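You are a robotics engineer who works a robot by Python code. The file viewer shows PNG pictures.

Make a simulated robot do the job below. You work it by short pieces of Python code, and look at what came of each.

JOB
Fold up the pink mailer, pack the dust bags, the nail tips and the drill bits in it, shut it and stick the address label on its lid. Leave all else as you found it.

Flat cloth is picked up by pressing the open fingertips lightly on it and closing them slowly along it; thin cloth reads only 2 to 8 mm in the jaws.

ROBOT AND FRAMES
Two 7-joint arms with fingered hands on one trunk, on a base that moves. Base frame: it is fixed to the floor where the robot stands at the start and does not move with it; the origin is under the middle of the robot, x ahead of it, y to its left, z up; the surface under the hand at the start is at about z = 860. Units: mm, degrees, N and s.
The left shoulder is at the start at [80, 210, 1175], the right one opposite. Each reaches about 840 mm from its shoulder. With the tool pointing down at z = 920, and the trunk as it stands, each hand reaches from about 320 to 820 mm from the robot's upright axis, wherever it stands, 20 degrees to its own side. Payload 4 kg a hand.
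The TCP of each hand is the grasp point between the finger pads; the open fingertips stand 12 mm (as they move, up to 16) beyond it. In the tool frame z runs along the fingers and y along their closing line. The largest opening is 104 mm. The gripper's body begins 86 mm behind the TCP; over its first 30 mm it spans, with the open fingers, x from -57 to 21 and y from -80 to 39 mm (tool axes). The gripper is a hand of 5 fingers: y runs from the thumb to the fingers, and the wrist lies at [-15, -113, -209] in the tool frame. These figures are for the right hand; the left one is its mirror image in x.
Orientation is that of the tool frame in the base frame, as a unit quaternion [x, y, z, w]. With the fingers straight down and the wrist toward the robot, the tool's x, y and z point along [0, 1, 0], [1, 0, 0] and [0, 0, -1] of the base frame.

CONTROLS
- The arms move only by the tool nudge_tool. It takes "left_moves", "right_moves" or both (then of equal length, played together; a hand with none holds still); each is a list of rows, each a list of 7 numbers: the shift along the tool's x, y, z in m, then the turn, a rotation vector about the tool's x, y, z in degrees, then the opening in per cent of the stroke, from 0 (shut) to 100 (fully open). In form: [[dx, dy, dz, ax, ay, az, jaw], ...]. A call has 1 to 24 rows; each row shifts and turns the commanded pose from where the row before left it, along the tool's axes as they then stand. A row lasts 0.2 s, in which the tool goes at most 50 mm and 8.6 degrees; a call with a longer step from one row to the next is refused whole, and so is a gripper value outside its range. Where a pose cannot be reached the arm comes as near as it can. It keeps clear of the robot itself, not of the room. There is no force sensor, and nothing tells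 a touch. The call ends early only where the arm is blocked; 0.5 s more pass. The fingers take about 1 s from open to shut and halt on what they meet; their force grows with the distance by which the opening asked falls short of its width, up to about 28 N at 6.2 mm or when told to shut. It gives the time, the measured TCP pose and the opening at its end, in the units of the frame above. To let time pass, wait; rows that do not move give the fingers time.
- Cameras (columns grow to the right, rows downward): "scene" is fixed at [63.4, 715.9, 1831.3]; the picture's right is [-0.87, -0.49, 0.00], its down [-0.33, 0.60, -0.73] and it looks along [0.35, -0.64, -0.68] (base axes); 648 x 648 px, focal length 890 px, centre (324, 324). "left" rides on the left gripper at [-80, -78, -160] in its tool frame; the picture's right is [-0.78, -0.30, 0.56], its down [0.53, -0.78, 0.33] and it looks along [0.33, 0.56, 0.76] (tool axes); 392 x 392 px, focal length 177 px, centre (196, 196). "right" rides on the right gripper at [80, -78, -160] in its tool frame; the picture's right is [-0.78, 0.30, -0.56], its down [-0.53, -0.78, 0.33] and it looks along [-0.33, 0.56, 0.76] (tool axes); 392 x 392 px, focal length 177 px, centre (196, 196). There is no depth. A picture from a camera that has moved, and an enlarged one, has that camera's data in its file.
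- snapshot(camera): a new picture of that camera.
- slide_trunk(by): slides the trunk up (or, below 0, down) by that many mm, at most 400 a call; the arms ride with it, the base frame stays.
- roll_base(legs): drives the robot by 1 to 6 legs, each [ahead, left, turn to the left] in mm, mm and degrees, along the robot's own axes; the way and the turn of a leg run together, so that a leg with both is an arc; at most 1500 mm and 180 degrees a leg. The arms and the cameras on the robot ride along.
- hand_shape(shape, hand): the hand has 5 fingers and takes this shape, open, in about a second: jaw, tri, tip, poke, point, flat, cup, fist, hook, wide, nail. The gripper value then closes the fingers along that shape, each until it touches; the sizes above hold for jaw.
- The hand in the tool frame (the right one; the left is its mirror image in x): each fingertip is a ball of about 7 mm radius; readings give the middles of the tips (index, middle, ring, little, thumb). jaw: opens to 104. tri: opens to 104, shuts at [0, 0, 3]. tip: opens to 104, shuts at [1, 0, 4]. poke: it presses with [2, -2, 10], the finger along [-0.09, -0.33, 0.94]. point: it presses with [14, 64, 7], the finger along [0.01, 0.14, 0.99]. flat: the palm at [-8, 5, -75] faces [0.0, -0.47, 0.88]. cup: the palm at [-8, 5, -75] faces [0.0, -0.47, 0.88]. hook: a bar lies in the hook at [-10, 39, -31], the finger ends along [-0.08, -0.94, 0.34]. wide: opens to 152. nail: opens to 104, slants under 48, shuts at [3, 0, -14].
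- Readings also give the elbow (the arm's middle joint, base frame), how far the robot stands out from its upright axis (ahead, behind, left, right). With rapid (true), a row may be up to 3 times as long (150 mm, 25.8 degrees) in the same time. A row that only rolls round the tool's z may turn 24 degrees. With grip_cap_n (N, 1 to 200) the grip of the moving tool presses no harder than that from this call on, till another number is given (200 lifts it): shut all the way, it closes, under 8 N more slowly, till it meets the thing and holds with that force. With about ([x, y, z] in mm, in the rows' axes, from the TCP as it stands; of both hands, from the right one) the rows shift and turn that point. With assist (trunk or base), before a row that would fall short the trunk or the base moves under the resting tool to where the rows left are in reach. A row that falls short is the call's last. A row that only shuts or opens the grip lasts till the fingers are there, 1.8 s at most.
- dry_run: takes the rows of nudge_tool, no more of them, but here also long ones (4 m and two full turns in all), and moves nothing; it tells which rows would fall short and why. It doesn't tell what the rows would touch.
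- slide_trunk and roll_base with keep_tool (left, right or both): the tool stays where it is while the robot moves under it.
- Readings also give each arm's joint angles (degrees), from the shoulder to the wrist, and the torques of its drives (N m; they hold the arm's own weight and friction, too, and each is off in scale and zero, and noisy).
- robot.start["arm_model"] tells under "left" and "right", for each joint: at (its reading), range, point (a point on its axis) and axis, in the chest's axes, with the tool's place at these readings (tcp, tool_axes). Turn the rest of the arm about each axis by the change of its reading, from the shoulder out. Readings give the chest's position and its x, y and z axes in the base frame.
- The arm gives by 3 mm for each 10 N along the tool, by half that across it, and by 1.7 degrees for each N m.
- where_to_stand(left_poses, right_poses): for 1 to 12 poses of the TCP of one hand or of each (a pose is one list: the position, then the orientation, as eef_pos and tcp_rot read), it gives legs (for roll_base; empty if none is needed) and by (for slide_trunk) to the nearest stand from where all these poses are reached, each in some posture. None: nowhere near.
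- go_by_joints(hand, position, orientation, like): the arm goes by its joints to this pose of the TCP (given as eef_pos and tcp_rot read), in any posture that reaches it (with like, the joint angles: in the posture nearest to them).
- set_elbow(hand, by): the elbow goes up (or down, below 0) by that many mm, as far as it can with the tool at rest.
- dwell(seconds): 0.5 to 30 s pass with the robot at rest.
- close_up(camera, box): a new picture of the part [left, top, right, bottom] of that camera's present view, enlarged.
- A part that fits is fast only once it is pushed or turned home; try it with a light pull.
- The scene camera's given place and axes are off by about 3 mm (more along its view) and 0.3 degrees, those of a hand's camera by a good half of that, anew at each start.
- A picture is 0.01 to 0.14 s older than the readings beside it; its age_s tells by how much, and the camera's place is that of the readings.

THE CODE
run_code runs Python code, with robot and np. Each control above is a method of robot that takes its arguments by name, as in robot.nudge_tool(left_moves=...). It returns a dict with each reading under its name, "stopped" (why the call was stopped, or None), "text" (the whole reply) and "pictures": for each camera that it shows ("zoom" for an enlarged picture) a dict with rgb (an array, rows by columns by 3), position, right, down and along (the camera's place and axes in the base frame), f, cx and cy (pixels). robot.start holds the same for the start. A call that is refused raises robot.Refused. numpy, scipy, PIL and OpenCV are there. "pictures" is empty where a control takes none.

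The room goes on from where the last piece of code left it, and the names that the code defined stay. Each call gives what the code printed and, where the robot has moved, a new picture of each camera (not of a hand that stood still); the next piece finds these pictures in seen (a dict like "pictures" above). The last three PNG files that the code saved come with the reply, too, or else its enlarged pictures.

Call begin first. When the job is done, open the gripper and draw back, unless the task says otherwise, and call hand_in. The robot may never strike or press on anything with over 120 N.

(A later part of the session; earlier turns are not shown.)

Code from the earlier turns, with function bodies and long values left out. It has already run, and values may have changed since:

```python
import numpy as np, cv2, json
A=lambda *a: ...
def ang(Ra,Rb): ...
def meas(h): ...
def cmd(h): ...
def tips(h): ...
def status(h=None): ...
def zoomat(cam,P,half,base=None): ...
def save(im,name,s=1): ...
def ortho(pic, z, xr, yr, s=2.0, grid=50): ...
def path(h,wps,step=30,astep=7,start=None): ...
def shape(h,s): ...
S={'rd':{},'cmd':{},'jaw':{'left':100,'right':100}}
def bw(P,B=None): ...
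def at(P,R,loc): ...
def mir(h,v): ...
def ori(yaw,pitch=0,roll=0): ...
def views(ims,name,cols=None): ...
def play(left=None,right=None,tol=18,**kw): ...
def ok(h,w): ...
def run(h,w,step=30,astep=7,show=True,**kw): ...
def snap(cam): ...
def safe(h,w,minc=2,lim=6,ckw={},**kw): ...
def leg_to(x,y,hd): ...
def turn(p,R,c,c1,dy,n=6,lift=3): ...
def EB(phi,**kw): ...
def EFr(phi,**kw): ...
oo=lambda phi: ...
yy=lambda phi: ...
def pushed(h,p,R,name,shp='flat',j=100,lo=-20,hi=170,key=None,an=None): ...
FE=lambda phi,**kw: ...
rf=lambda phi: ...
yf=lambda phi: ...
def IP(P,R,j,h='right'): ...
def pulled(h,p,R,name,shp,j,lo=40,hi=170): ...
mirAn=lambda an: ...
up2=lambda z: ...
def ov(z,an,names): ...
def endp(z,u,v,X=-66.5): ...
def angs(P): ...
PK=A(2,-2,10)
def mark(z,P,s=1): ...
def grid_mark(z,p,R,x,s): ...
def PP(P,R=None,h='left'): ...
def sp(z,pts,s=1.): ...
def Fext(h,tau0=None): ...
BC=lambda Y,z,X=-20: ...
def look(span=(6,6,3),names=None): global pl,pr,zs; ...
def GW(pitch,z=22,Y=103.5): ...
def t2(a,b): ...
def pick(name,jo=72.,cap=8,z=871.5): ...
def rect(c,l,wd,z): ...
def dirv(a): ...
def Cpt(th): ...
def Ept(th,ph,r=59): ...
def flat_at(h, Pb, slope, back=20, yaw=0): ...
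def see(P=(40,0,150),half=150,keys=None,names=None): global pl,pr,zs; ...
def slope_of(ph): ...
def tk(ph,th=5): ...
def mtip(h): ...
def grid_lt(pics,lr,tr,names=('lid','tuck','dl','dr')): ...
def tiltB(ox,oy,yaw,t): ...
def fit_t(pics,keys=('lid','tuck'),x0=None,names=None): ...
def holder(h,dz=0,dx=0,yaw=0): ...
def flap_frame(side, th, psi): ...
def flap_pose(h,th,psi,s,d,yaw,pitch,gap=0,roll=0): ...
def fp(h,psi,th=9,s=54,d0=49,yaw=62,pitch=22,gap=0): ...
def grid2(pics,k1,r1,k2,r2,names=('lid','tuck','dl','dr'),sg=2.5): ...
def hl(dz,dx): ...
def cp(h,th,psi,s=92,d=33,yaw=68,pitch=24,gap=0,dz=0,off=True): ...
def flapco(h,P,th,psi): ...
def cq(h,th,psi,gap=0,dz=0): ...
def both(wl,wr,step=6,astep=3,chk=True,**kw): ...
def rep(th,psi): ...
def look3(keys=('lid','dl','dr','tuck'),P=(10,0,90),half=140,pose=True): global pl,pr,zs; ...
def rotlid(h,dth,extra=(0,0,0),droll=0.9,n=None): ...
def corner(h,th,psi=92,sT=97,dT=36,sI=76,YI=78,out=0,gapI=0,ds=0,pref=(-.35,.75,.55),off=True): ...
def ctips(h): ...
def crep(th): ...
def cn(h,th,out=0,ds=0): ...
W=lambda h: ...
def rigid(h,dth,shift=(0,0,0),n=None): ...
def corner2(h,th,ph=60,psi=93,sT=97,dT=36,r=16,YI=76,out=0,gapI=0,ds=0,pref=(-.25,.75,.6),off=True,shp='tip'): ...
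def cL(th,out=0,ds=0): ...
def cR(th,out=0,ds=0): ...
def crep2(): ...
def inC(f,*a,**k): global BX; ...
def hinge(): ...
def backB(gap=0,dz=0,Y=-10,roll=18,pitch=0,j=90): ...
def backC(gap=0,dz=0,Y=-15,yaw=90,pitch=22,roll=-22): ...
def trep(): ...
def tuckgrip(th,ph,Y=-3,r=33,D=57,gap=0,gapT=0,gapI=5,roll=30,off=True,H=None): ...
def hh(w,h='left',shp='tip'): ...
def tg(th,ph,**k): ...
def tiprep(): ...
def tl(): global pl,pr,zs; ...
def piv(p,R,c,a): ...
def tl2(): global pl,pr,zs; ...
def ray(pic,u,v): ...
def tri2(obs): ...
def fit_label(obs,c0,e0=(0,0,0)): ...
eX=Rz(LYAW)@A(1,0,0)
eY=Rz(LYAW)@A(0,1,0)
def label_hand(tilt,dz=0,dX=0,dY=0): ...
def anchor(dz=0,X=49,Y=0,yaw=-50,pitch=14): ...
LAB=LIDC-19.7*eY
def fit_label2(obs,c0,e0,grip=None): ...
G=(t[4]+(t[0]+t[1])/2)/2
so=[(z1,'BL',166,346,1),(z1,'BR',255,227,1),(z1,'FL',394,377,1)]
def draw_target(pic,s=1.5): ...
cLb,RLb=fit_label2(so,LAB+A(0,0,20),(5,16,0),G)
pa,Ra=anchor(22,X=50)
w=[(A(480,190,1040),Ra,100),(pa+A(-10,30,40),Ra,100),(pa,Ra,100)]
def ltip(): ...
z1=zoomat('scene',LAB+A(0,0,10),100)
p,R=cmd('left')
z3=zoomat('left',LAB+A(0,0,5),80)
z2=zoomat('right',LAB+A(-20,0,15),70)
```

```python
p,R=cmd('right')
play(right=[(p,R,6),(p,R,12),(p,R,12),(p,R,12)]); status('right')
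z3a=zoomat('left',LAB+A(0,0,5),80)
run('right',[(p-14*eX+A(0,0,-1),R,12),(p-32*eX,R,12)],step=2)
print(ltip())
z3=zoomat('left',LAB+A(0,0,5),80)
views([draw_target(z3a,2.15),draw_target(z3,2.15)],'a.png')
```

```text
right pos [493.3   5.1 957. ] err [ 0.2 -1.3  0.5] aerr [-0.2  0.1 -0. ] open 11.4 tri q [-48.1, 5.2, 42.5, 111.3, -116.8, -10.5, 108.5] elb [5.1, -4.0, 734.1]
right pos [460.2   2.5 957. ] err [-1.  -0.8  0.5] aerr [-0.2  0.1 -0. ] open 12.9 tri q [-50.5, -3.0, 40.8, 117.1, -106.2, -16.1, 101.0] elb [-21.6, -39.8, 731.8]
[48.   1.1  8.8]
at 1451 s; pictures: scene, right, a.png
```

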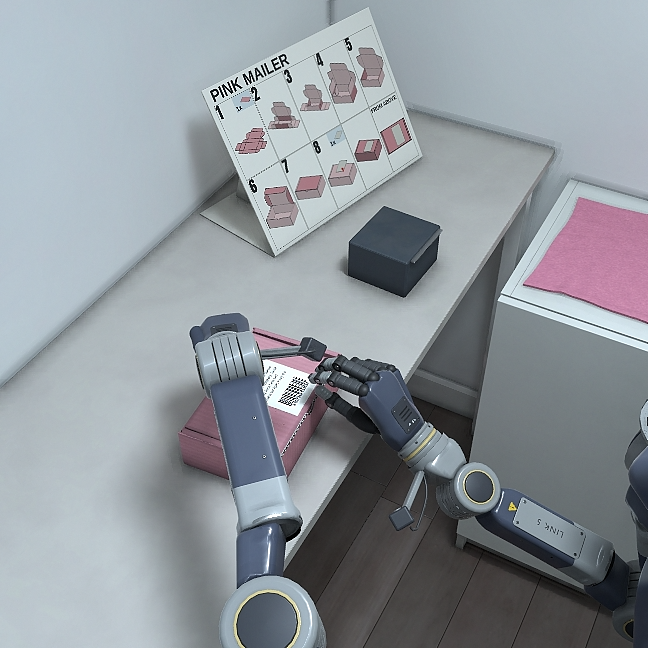

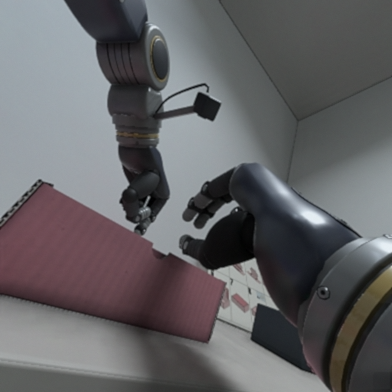

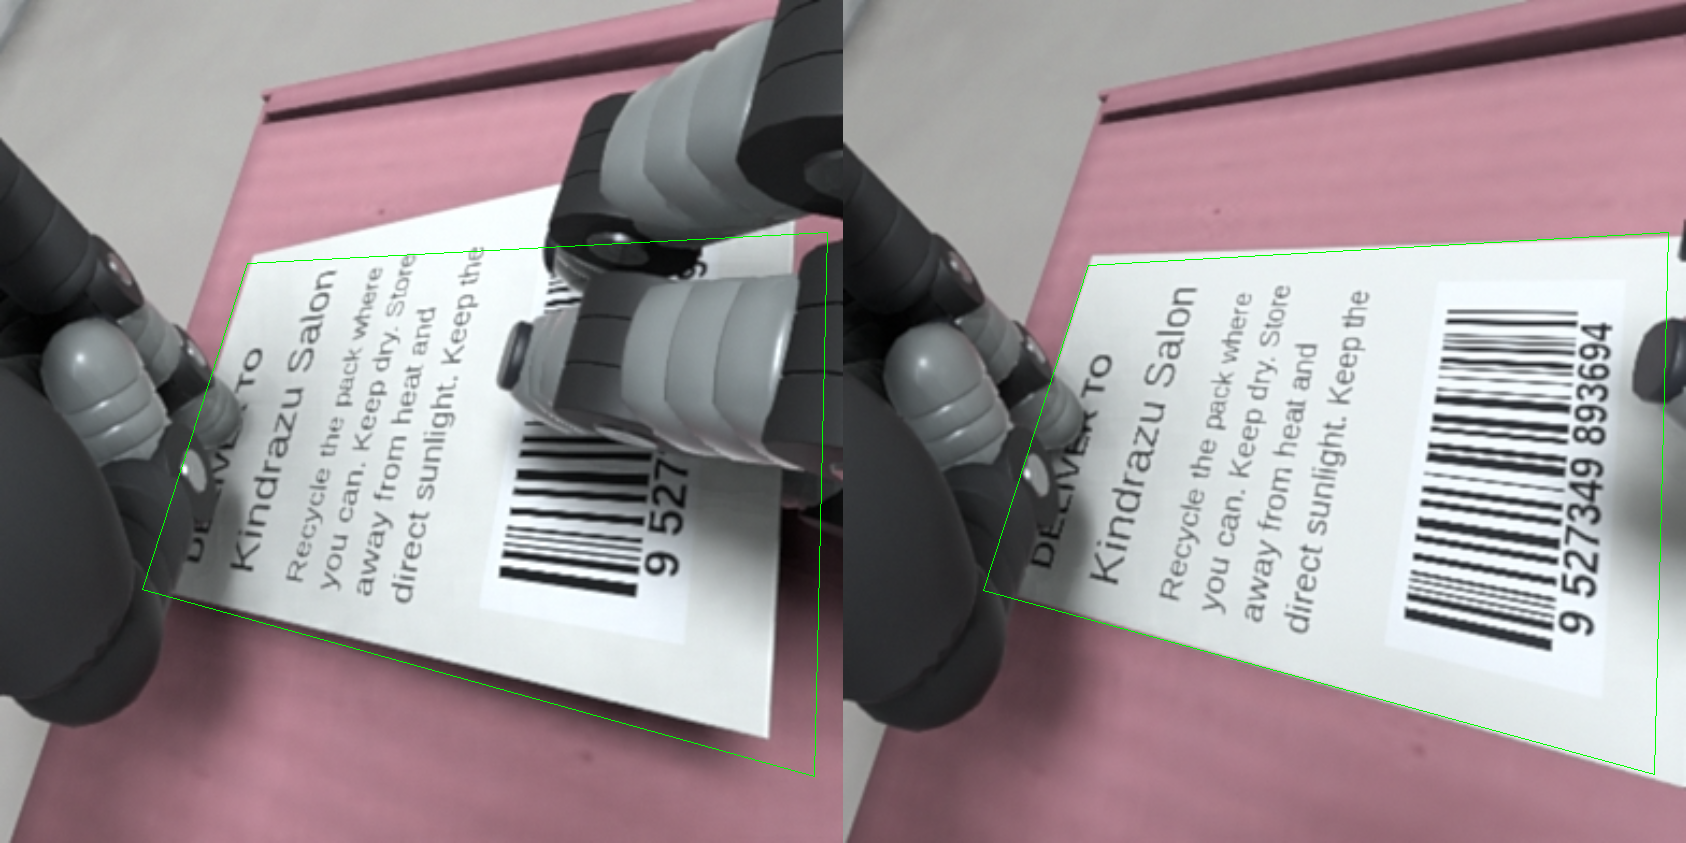

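```python
p,R=cmd('right')
run('right',[(p-45*eX+A(0,-10,15),R,30),(A(420,-120,1020),ori(5,68),40)],step=14,astep=4)
p,R=cmd('left')
run('left',[(p+A(0,0,12),R)],step=3)
run('left',[(A(560,200,1020),R)],step=20)
zs=zoomat('scene',bw([0,0,60]),125)
im=ortho(zs,926,(440,630),(-100,170),s=4,grid=50); save(im,'a.png'); save(draw_target(zs,1.4),'b.png')
```

```text
right pos [ 418.1 -122.4 1021.2] err [-1.9 -2.4  1.2] aerr [ 0.   0.  -0.1] open 40.5 tri q [-77.3, -58.6, 94.9, 128.9, 0.9, -16.8, 60.9] elb [-65.6, -269.6, 871.4]
left pos [583.3  20.5 947.9] err [-0.8  1.9  0.2] aerr [-0.1  0.2 -0.4] open 0.1 poke q [-8.1, 94.9, -74.1, 38.5, 85.0, -52.8, -5.6] elb [302.3, 376.4, 1049.8]
left pos [ 557.7  200.3 1020.7] err [-2.3  0.3  0.7] aerr [-0.2  0.1 -0.3] open 0.1 poke q [20.9, 97.6, -64.1, 61.2, 92.8, -65.8, -9.8] elb [273.4, 522.3, 1062.6]
at 1459 s; pictures: scene, right, left, a.png, b.png
```

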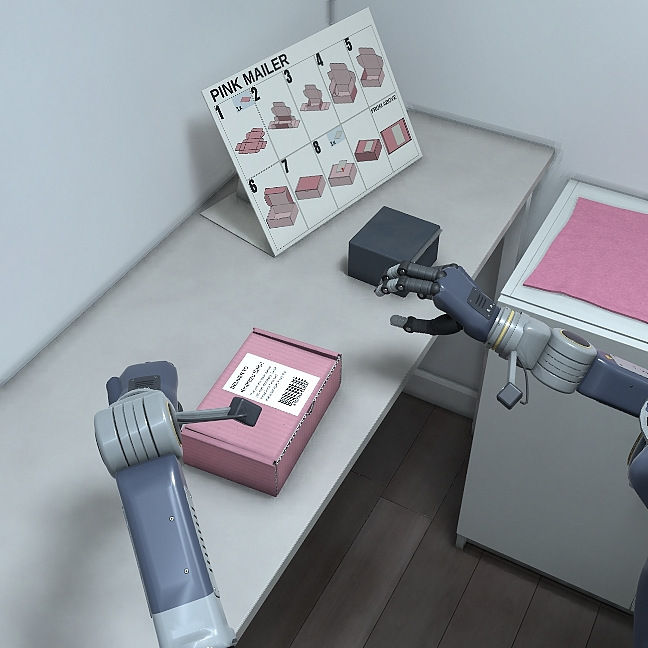

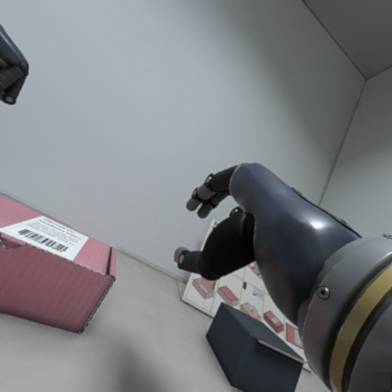

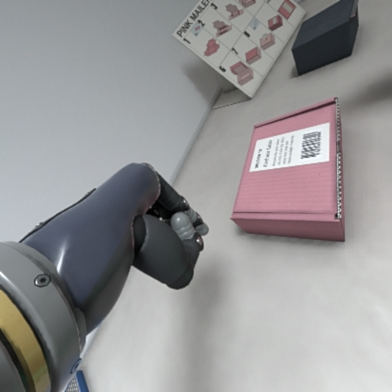

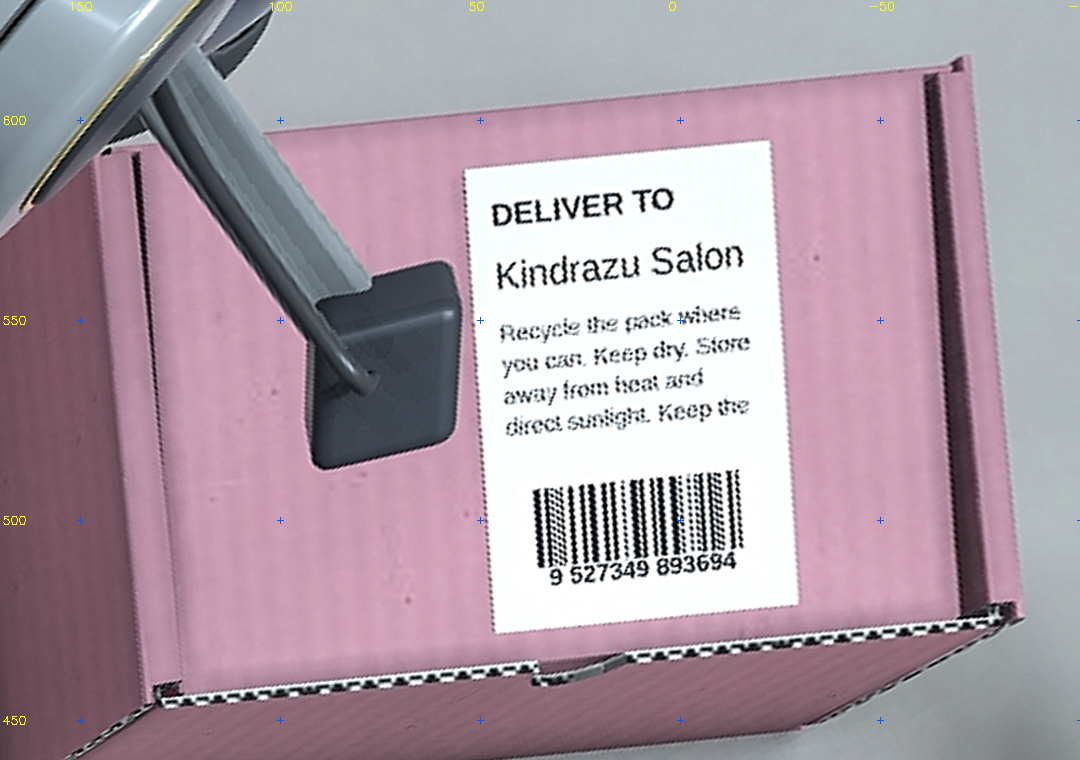

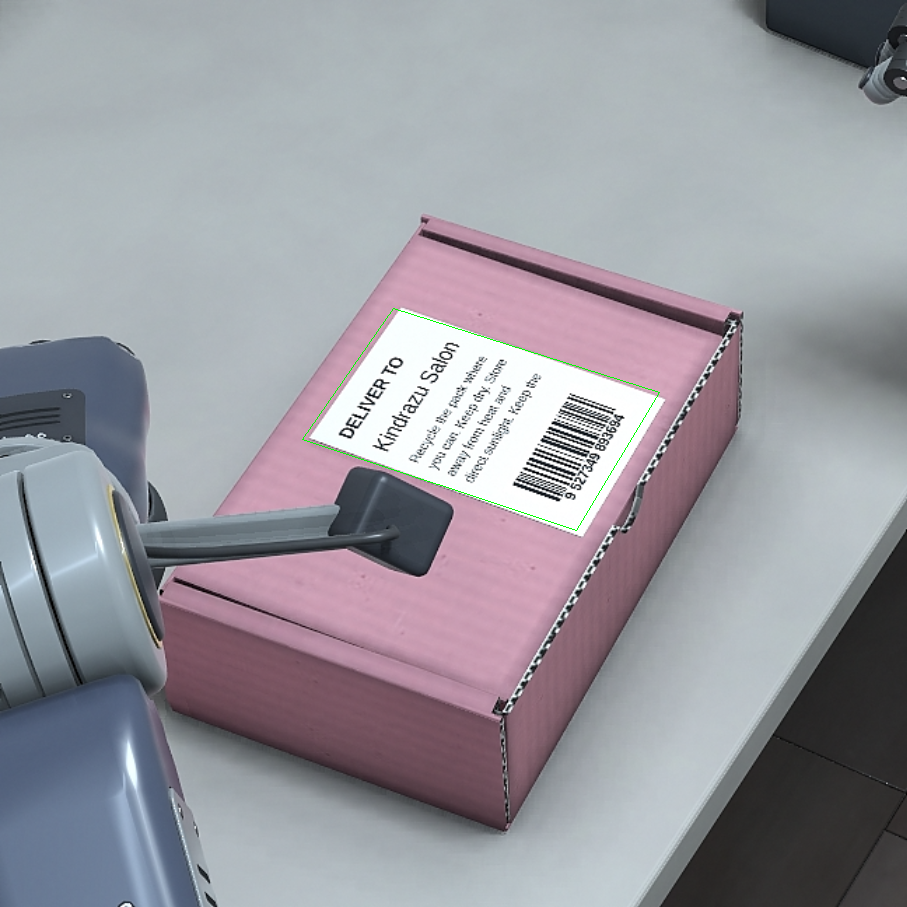

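```python
LAB2=LAB-2.2*eX
def spot(X,Y,dz):
    R=ori(-45,22); return at(LAB2+X*eX+Y*eY+A(0,0,-0.4+0.035*X+dz),R,mir('left',PK)),R
def press(X,Y,depth=9,hold=4):
    w=[spot(X,Y,14)]
    ok('left',w+[spot(X,Y,-depth)])
    play(left=path('left',w,14,5)); e0=meas('left')[0]-cmd('left')[0]; R0_=meas('left')[1]
    P=path('left',[spot(X,Y,2),spot(X,Y,-depth)],4,5); play(left=P+[P[-1]]*hold)
    e1=meas('left')[0]-cmd('left')[0]; t=tips('left')[0]-LAB2
    print((X,Y),'defl',np.round(e1-e0,1),'ang',round(ang(meas('left')[1],R0_),2),'tip',np.round([t@eX,t@eY,t[2]],1),S['rd']['left_fingertips'][0])
    play(left=path('left',[spot(X,Y,14)],8,5))
safe('left',[(spot(0,0,60)[0]+A(0,50,0),spot(0,0,0)[1],100),spot(0,0,30)+(100,)],step=20)
press(0,0,depth=10,hold=7)
z3=zoomat('left',LAB+A(0,0,0),100); save(draw_target(z3,2),'a.png')
```

```text
left pos [534.7  15.6 970.3] err [0.7 0.8 4.2] aerr [-0.2  0.2 -0.4] open 0.1 poke q [1.7, 94.6, -77.2, 64.9, 68.2, -47.7, 23.7] elb [300.8, 425.6, 1051.8]
(0, 0) defl [-0.9 -0.2  6.1] ang 0.74 tip [-1.3 -0.   5. ] [-2.0, 0.7, 3.0]
at 1467 s; pictures: scene, left, a.png
```

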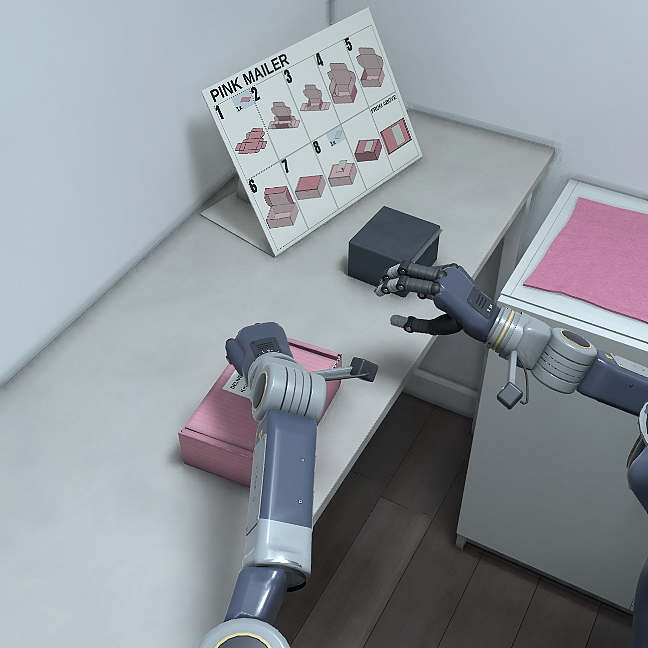

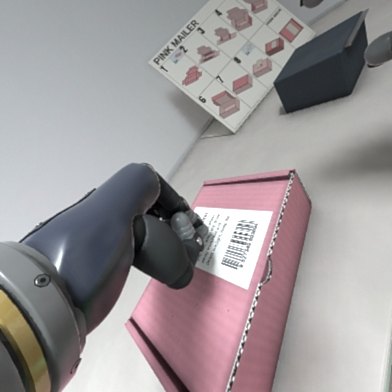

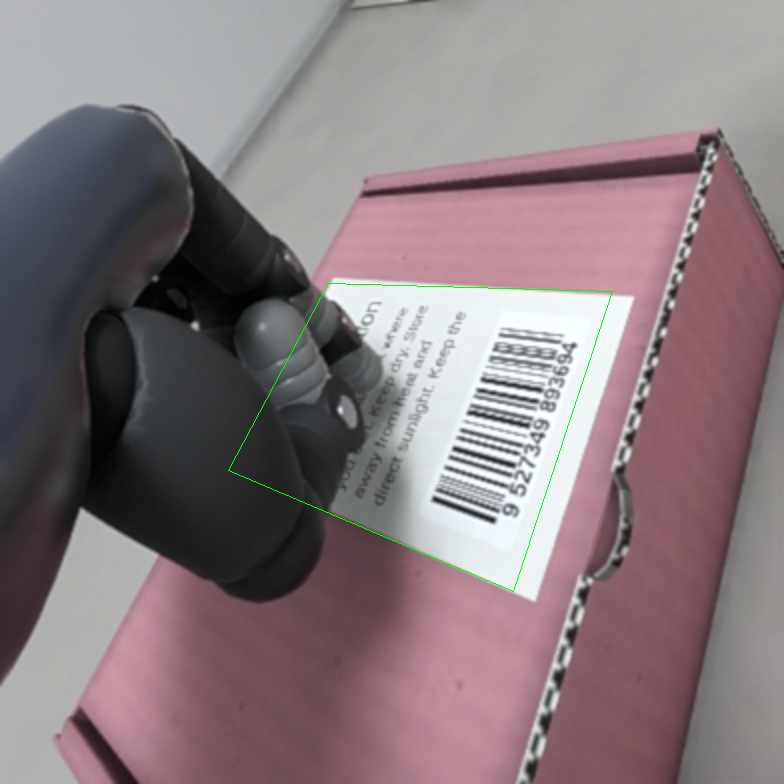

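```python
press(0,0,depth=18,hold=6)
for X,Y in [(46,0),(46,27),(0,27),(-44,27),(-44,0),(-44,-27),(0,-27),(46,-27)]:
    press(X,Y,depth=15,hold=4)
press(0,0,depth=18,hold=6)
p,R=cmd('left')
run('left',[(p+A(0,10,50),R),(A(480,260,1040),ori(-50,25))],step=22)
zs=zoomat('scene',bw([0,0,60]),125)
im=ortho(zs,926,(440,630),(-100,170),s=4,grid=50); save(im,'a.png'); save(draw_target(zs,1.4),'b.png')
```

```text
(0, 0) defl [-0.6 -0.9 16.8] ang 1.44 tip [-1.9  0.5  5.2] [-2.5, 0.4, 3.5]
(46, 0) defl [-3.5  0.7 12.7] ang 1.45 tip [44.6 -2.   6.3] [-3.0, 2.2, 4.6]
(46, 27) defl [ 1.5 -0.1 10.7] ang 1.18 tip [43.7 27.2  5.1] [-3.0, -0.2, 2.9]
(0, 27) defl [-0.2  3.  15. ] ang 1.42 tip [-0.2 27.9  5.9] [-3.6, 0.3, 2.7]
(-44, 27) defl [-0.6 -0.7 10.4] ang 1.23 tip [-45.   29.1   2. ] [-1.6, 0.1, 3.0]
(-44, 0) defl [-1.6 -1.8 12.8] ang 1.31 tip [-44.2   1.1   3. ] [-2.1, 0.6, 3.0]
(-44, -27) defl [-3.  -0.7 14.4] ang 1.31 tip [-46.8 -26.6   1.6] [-2.6, 0.5, 3.5]
(0, -27) defl [ 0.9  1.2 13.9] ang 1.56 tip [  0.2 -25.1   6.6] [-2.3, 0.9, 2.6]
(46, -27) defl [-4.5  1.8 14.9] ang 1.31 tip [ 43.6 -25.7   6.7] [-2.1, 1.1, 3.0]
(0, 0) defl [-0.6  1.5 18.7] ang 1.56 tip [-1.2  2.1  4.4] [-1.8, -0.1, 2.9]
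left pos [ 480.6  258.4 1037. ] err [ 0.6 -1.6 -3. ] aerr [-0.   0.2 -0.1] open 0.1 poke q [44.0, 91.7, -60.1, 90.2, 95.7, -58.1, -3.5] elb [204.9, 618.5, 1029.1]
at 1522 s; pictures: scene, left, a.png, b.png
```

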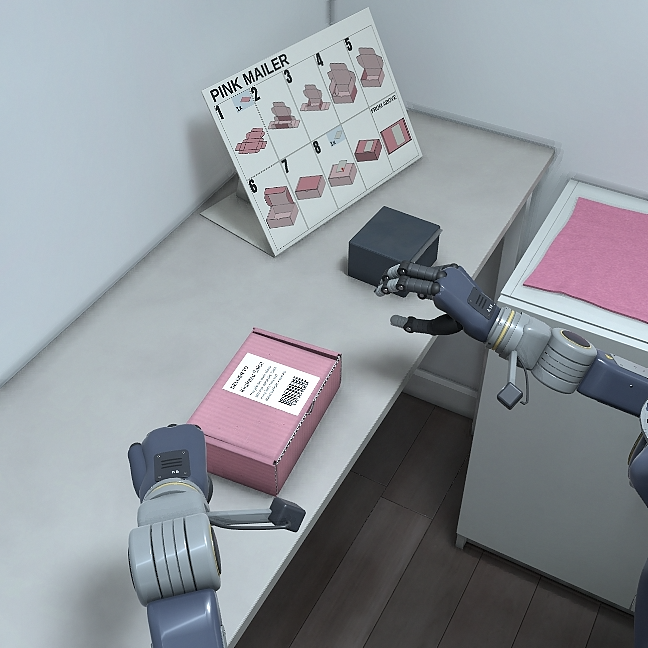

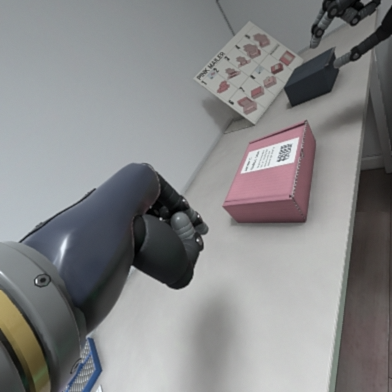

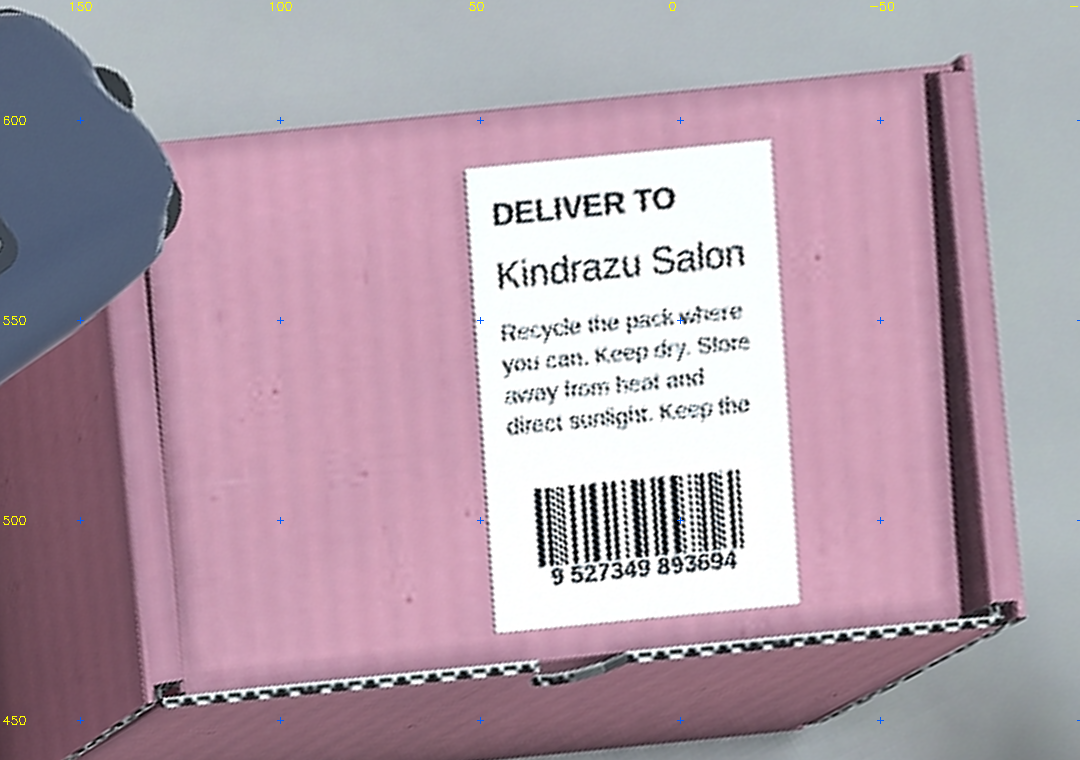

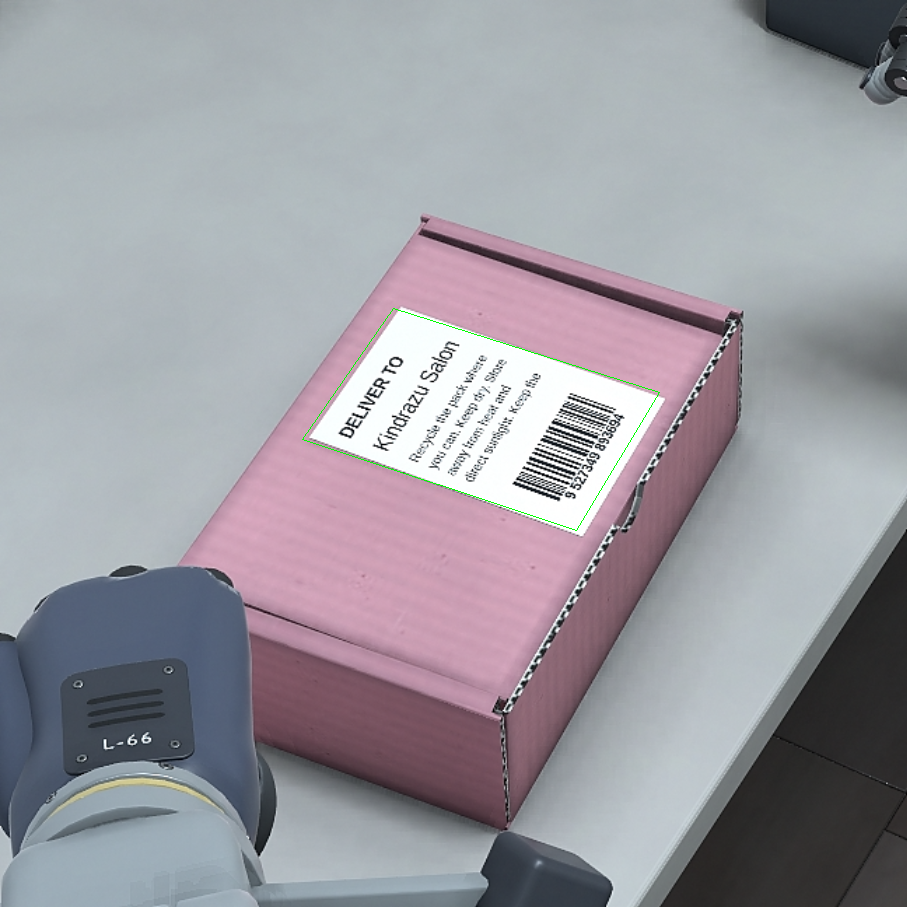

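```python
safe('left',[(spot(0,0,60)[0]+A(0,40,0),spot(0,0,0)[1],100),spot(0,-12,20)+(100,)],step=20)
run('left',[spot(0,-12,2),spot(0,-12,-8)],step=4)
run('left',[spot(0,4,-8)],step=2.5)
t=tips('left')[0]-LAB2; print(np.round([t@eX,t@eY,t[2]],1))
run('left',[spot(0,3,20)],step=5)
p,R=cmd('left')
run('left',[(p+A(0,10,50),R),(A(420,300,1060),ori(-45,25))],step=22)
zs=zoomat('scene',bw([0,0,60]),125)
im=ortho(zs,926,(440,630),(-100,170),s=4,grid=50); save(im,'a.png')
```

```text
left pos [534.5   2.9 952.4] err [-0.7  0.  -3.7] aerr [-0.1  0.4  0.1] open 0.1 poke q [-0.1, 94.7, -80.8, 63.6, 67.6, -45.0, 26.5] elb [299.1, 417.0, 1051.7]
left pos [534.3   2.3 934.2] err [-0.9 -0.6  6.1] aerr [-0.9 -0.2 -0.1] open 0.1 poke q [0.4, 93.0, -82.5, 64.6, 65.5, -42.1, 28.4] elb [303.4, 418.9, 1041.5]
left pos [531.7  14.4 934.3] err [-1.9 -4.4  6.2] aerr [-1.1 -0.2 -0.2] open 0.1 poke q [3.1, 92.6, -82.0, 67.4, 65.6, -42.2, 28.1] elb [299.4, 435.1, 1040.0]
[-1.2 -1.7  4.9]
left pos [534.7  17.8 955.2] err [ 1.  -0.  -0.9] aerr [-0.1  0.4  0.1] open 0.1 poke q [2.8, 95.8, -81.7, 66.3, 69.2, -44.5, 26.8] elb [299.6, 430.9, 1057.8]
left pos [ 421.7  301.4 1057.8] err [ 1.7  1.4 -2.2] aerr [0.1 0.4 0.1] open 0.1 poke q [56.1, 94.5, -54.3, 102.2, 97.8, -62.0, 6.0] elb [150.7, 656.1, 1040.5]
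at 1536 s; pictures: scene, left, a.png
```

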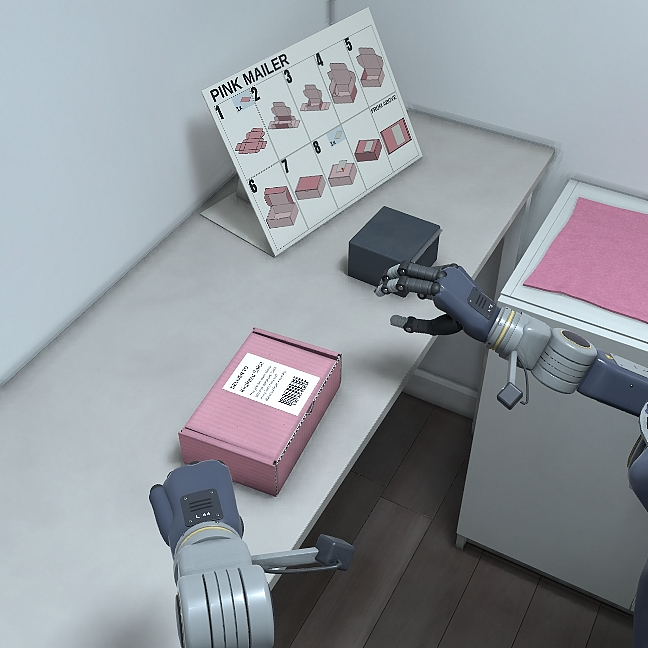

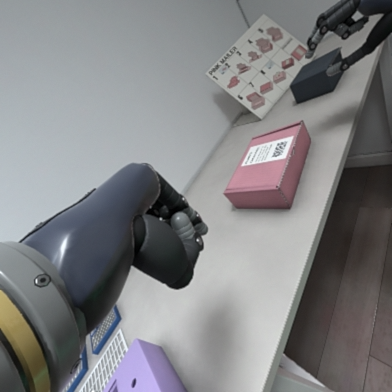

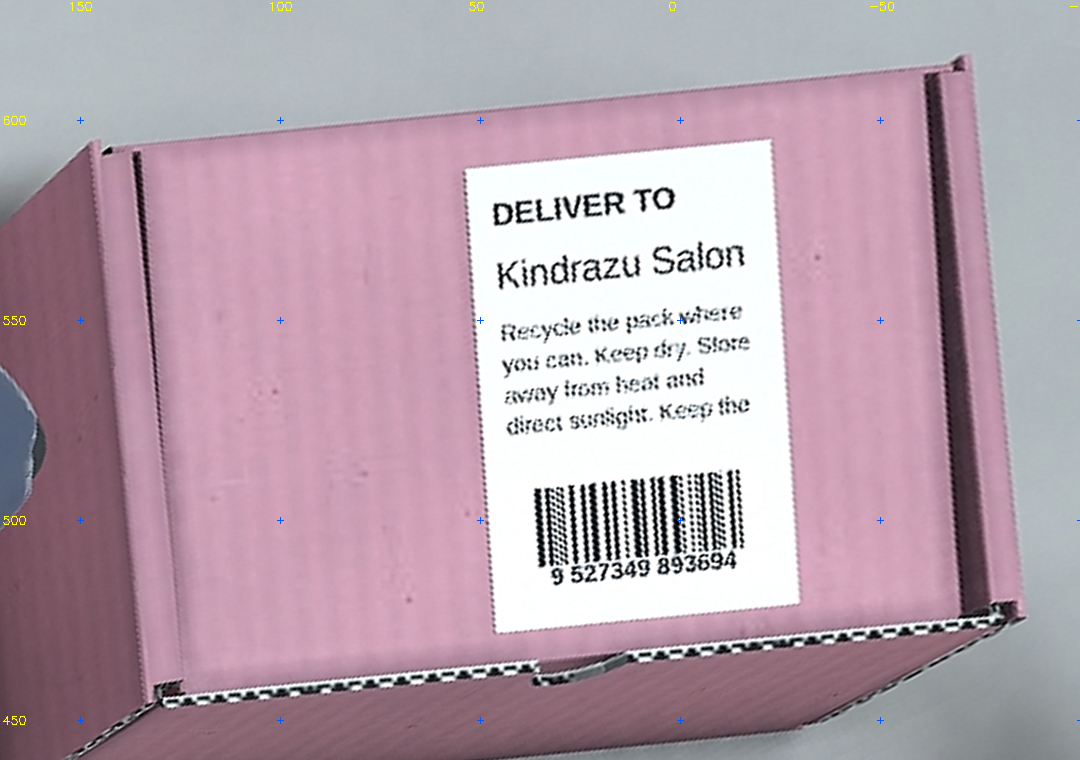

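```python
import inspect
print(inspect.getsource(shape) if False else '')
try:
    status()
except Exception as e:
    print('err',e)
r=robot.dwell(seconds=1)
print(r['text'][:2500])
```

```text
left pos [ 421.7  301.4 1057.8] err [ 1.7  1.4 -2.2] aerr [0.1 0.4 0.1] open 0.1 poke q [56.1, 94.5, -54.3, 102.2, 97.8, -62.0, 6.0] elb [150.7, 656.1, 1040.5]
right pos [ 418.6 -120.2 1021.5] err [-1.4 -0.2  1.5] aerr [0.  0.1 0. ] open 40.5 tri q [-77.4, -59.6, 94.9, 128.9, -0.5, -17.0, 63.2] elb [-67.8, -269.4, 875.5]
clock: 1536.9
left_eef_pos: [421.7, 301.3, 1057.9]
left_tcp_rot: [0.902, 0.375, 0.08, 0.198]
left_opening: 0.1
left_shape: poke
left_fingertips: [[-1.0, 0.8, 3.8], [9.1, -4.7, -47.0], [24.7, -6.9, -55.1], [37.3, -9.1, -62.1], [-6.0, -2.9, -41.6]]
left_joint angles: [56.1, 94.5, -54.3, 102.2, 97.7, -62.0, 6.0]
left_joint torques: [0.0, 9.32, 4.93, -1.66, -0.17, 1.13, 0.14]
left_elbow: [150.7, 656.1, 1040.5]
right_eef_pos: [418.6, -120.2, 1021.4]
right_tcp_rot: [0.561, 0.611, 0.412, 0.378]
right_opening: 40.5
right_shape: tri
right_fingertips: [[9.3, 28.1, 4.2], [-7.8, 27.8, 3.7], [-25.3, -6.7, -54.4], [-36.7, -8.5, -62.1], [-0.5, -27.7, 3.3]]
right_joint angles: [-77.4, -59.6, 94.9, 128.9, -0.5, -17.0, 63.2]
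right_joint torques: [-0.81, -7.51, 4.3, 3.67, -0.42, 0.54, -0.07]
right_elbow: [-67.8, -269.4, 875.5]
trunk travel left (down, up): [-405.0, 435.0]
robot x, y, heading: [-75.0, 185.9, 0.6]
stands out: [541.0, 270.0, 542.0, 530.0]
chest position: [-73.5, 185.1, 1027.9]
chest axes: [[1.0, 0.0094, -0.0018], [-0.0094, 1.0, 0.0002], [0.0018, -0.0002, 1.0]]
at 1537 s; pictures: scene
```

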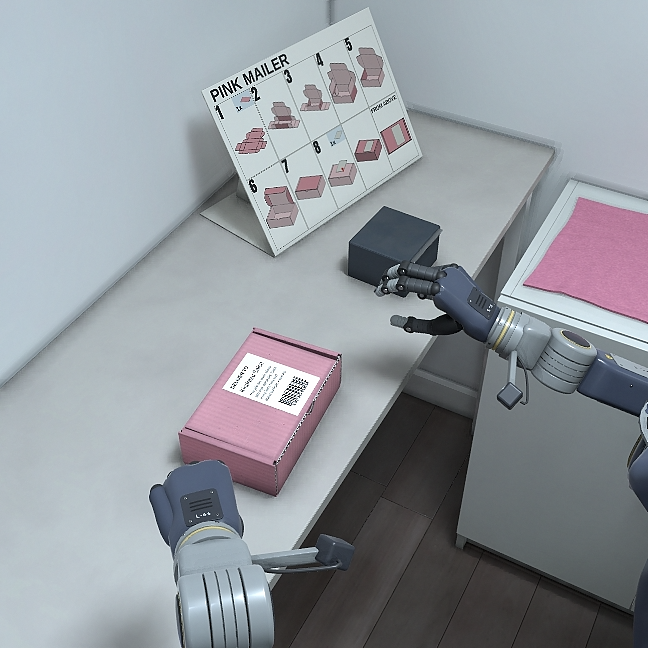

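```python
r=robot.slide_trunk(by=90); print(r['stopped'])
r=robot.hand_shape(shape='jaw',hand='left'); print(r['stopped'])
r=robot.hand_shape(shape='jaw',hand='right'); print(r['stopped'])
r=robot.nudge_tool(left_moves=[[0,0,-0.02,0,0,0,100]]*2,right_moves=[[0,0,-0.02,0,0,0,100]]*2); print(r['stopped'])
r=robot.dwell(seconds=10)
print(r['text'][:1500])
z=robot.close_up(camera='scene',box=[150,300,370,520])
```

```text
None
None
None
None
clock: 1552.0
left_eef_pos: [411.9, 312.7, 1185.1]
left_tcp_rot: [0.902, 0.375, 0.08, 0.198]
left_opening: 103.7
left_shape: jaw
left_fingertips: [[-5.6, 57.9, 3.2], [11.0, 59.0, 4.6], [26.7, 60.6, 0.4], [43.4, 56.6, -18.7], [-0.2, -59.6, 1.7]]
left_joint angles: [56.6, 97.8, -48.9, 99.2, 101.8, -67.0, 5.5]
left_joint torques: [0.18, 9.25, 4.64, -2.08, -0.19, 1.23, 0.11]
left_elbow: [151.0, 658.8, 1148.8]
right_eef_pos: [382.4, -126.6, 1127.9]
right_tcp_rot: [0.561, 0.611, 0.412, 0.378]
right_opening: 98.2
right_shape: jaw
right_fingertips: [[7.0, 57.8, 2.4], [-10.6, 59.0, 3.7], [-26.9, 58.6, 0.1], [-42.4, 57.0, -19.4], [0.8, -59.9, 1.9]]
right_joint angles: [-68.1, -64.9, 94.9, 134.1, 4.7, -14.4, 65.4]
right_joint torques: [-0.63, -7.52, 3.98, 3.02, -0.38, 0.54, -0.07]
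right_elbow: [-112.8, -271.6, 988.7]
trunk travel left (down, up): [-495.0, 345.0]
robot x, y, heading: [-75.0, 185.9, 0.6]
stands out: [562.0, 270.0, 541.0, 524.0]
chest position: [-74.2, 184.7, 1119.0]
chest axes: [[1.0, 0.0094, -0.0016], [-0.0094, 1.0, 0.0002], [0.0016, -0.0002, 1.0]]
at 1552 s; pictures: scene, right, left, 2124_zoom.png
```

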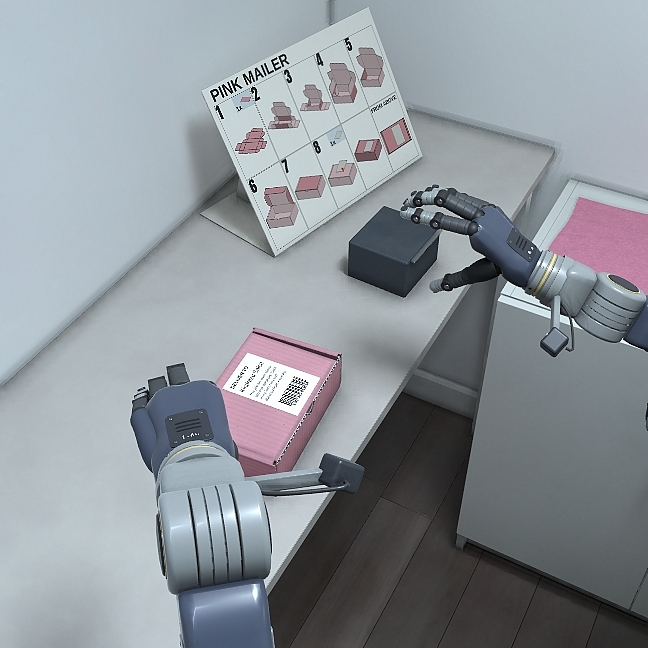

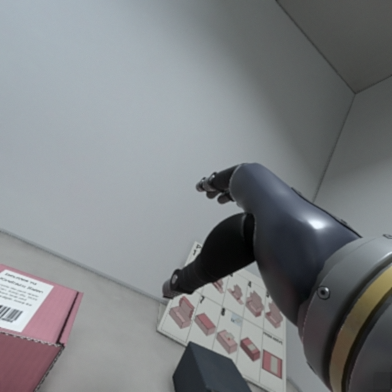

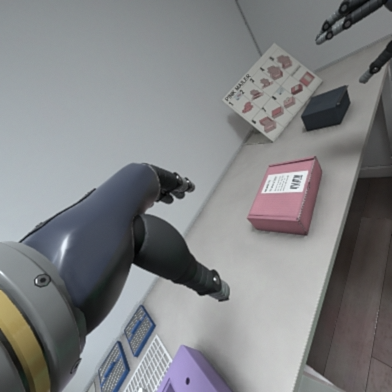

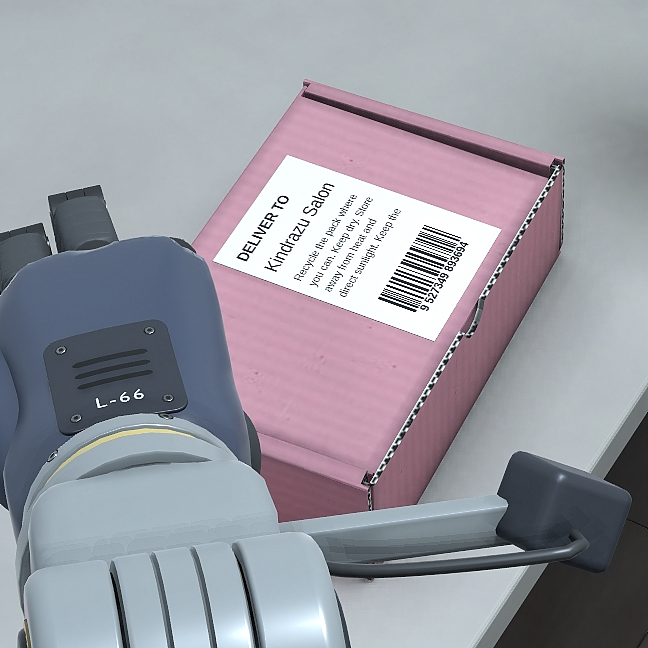

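Request:
hand_in()

```text
Handed in.
```

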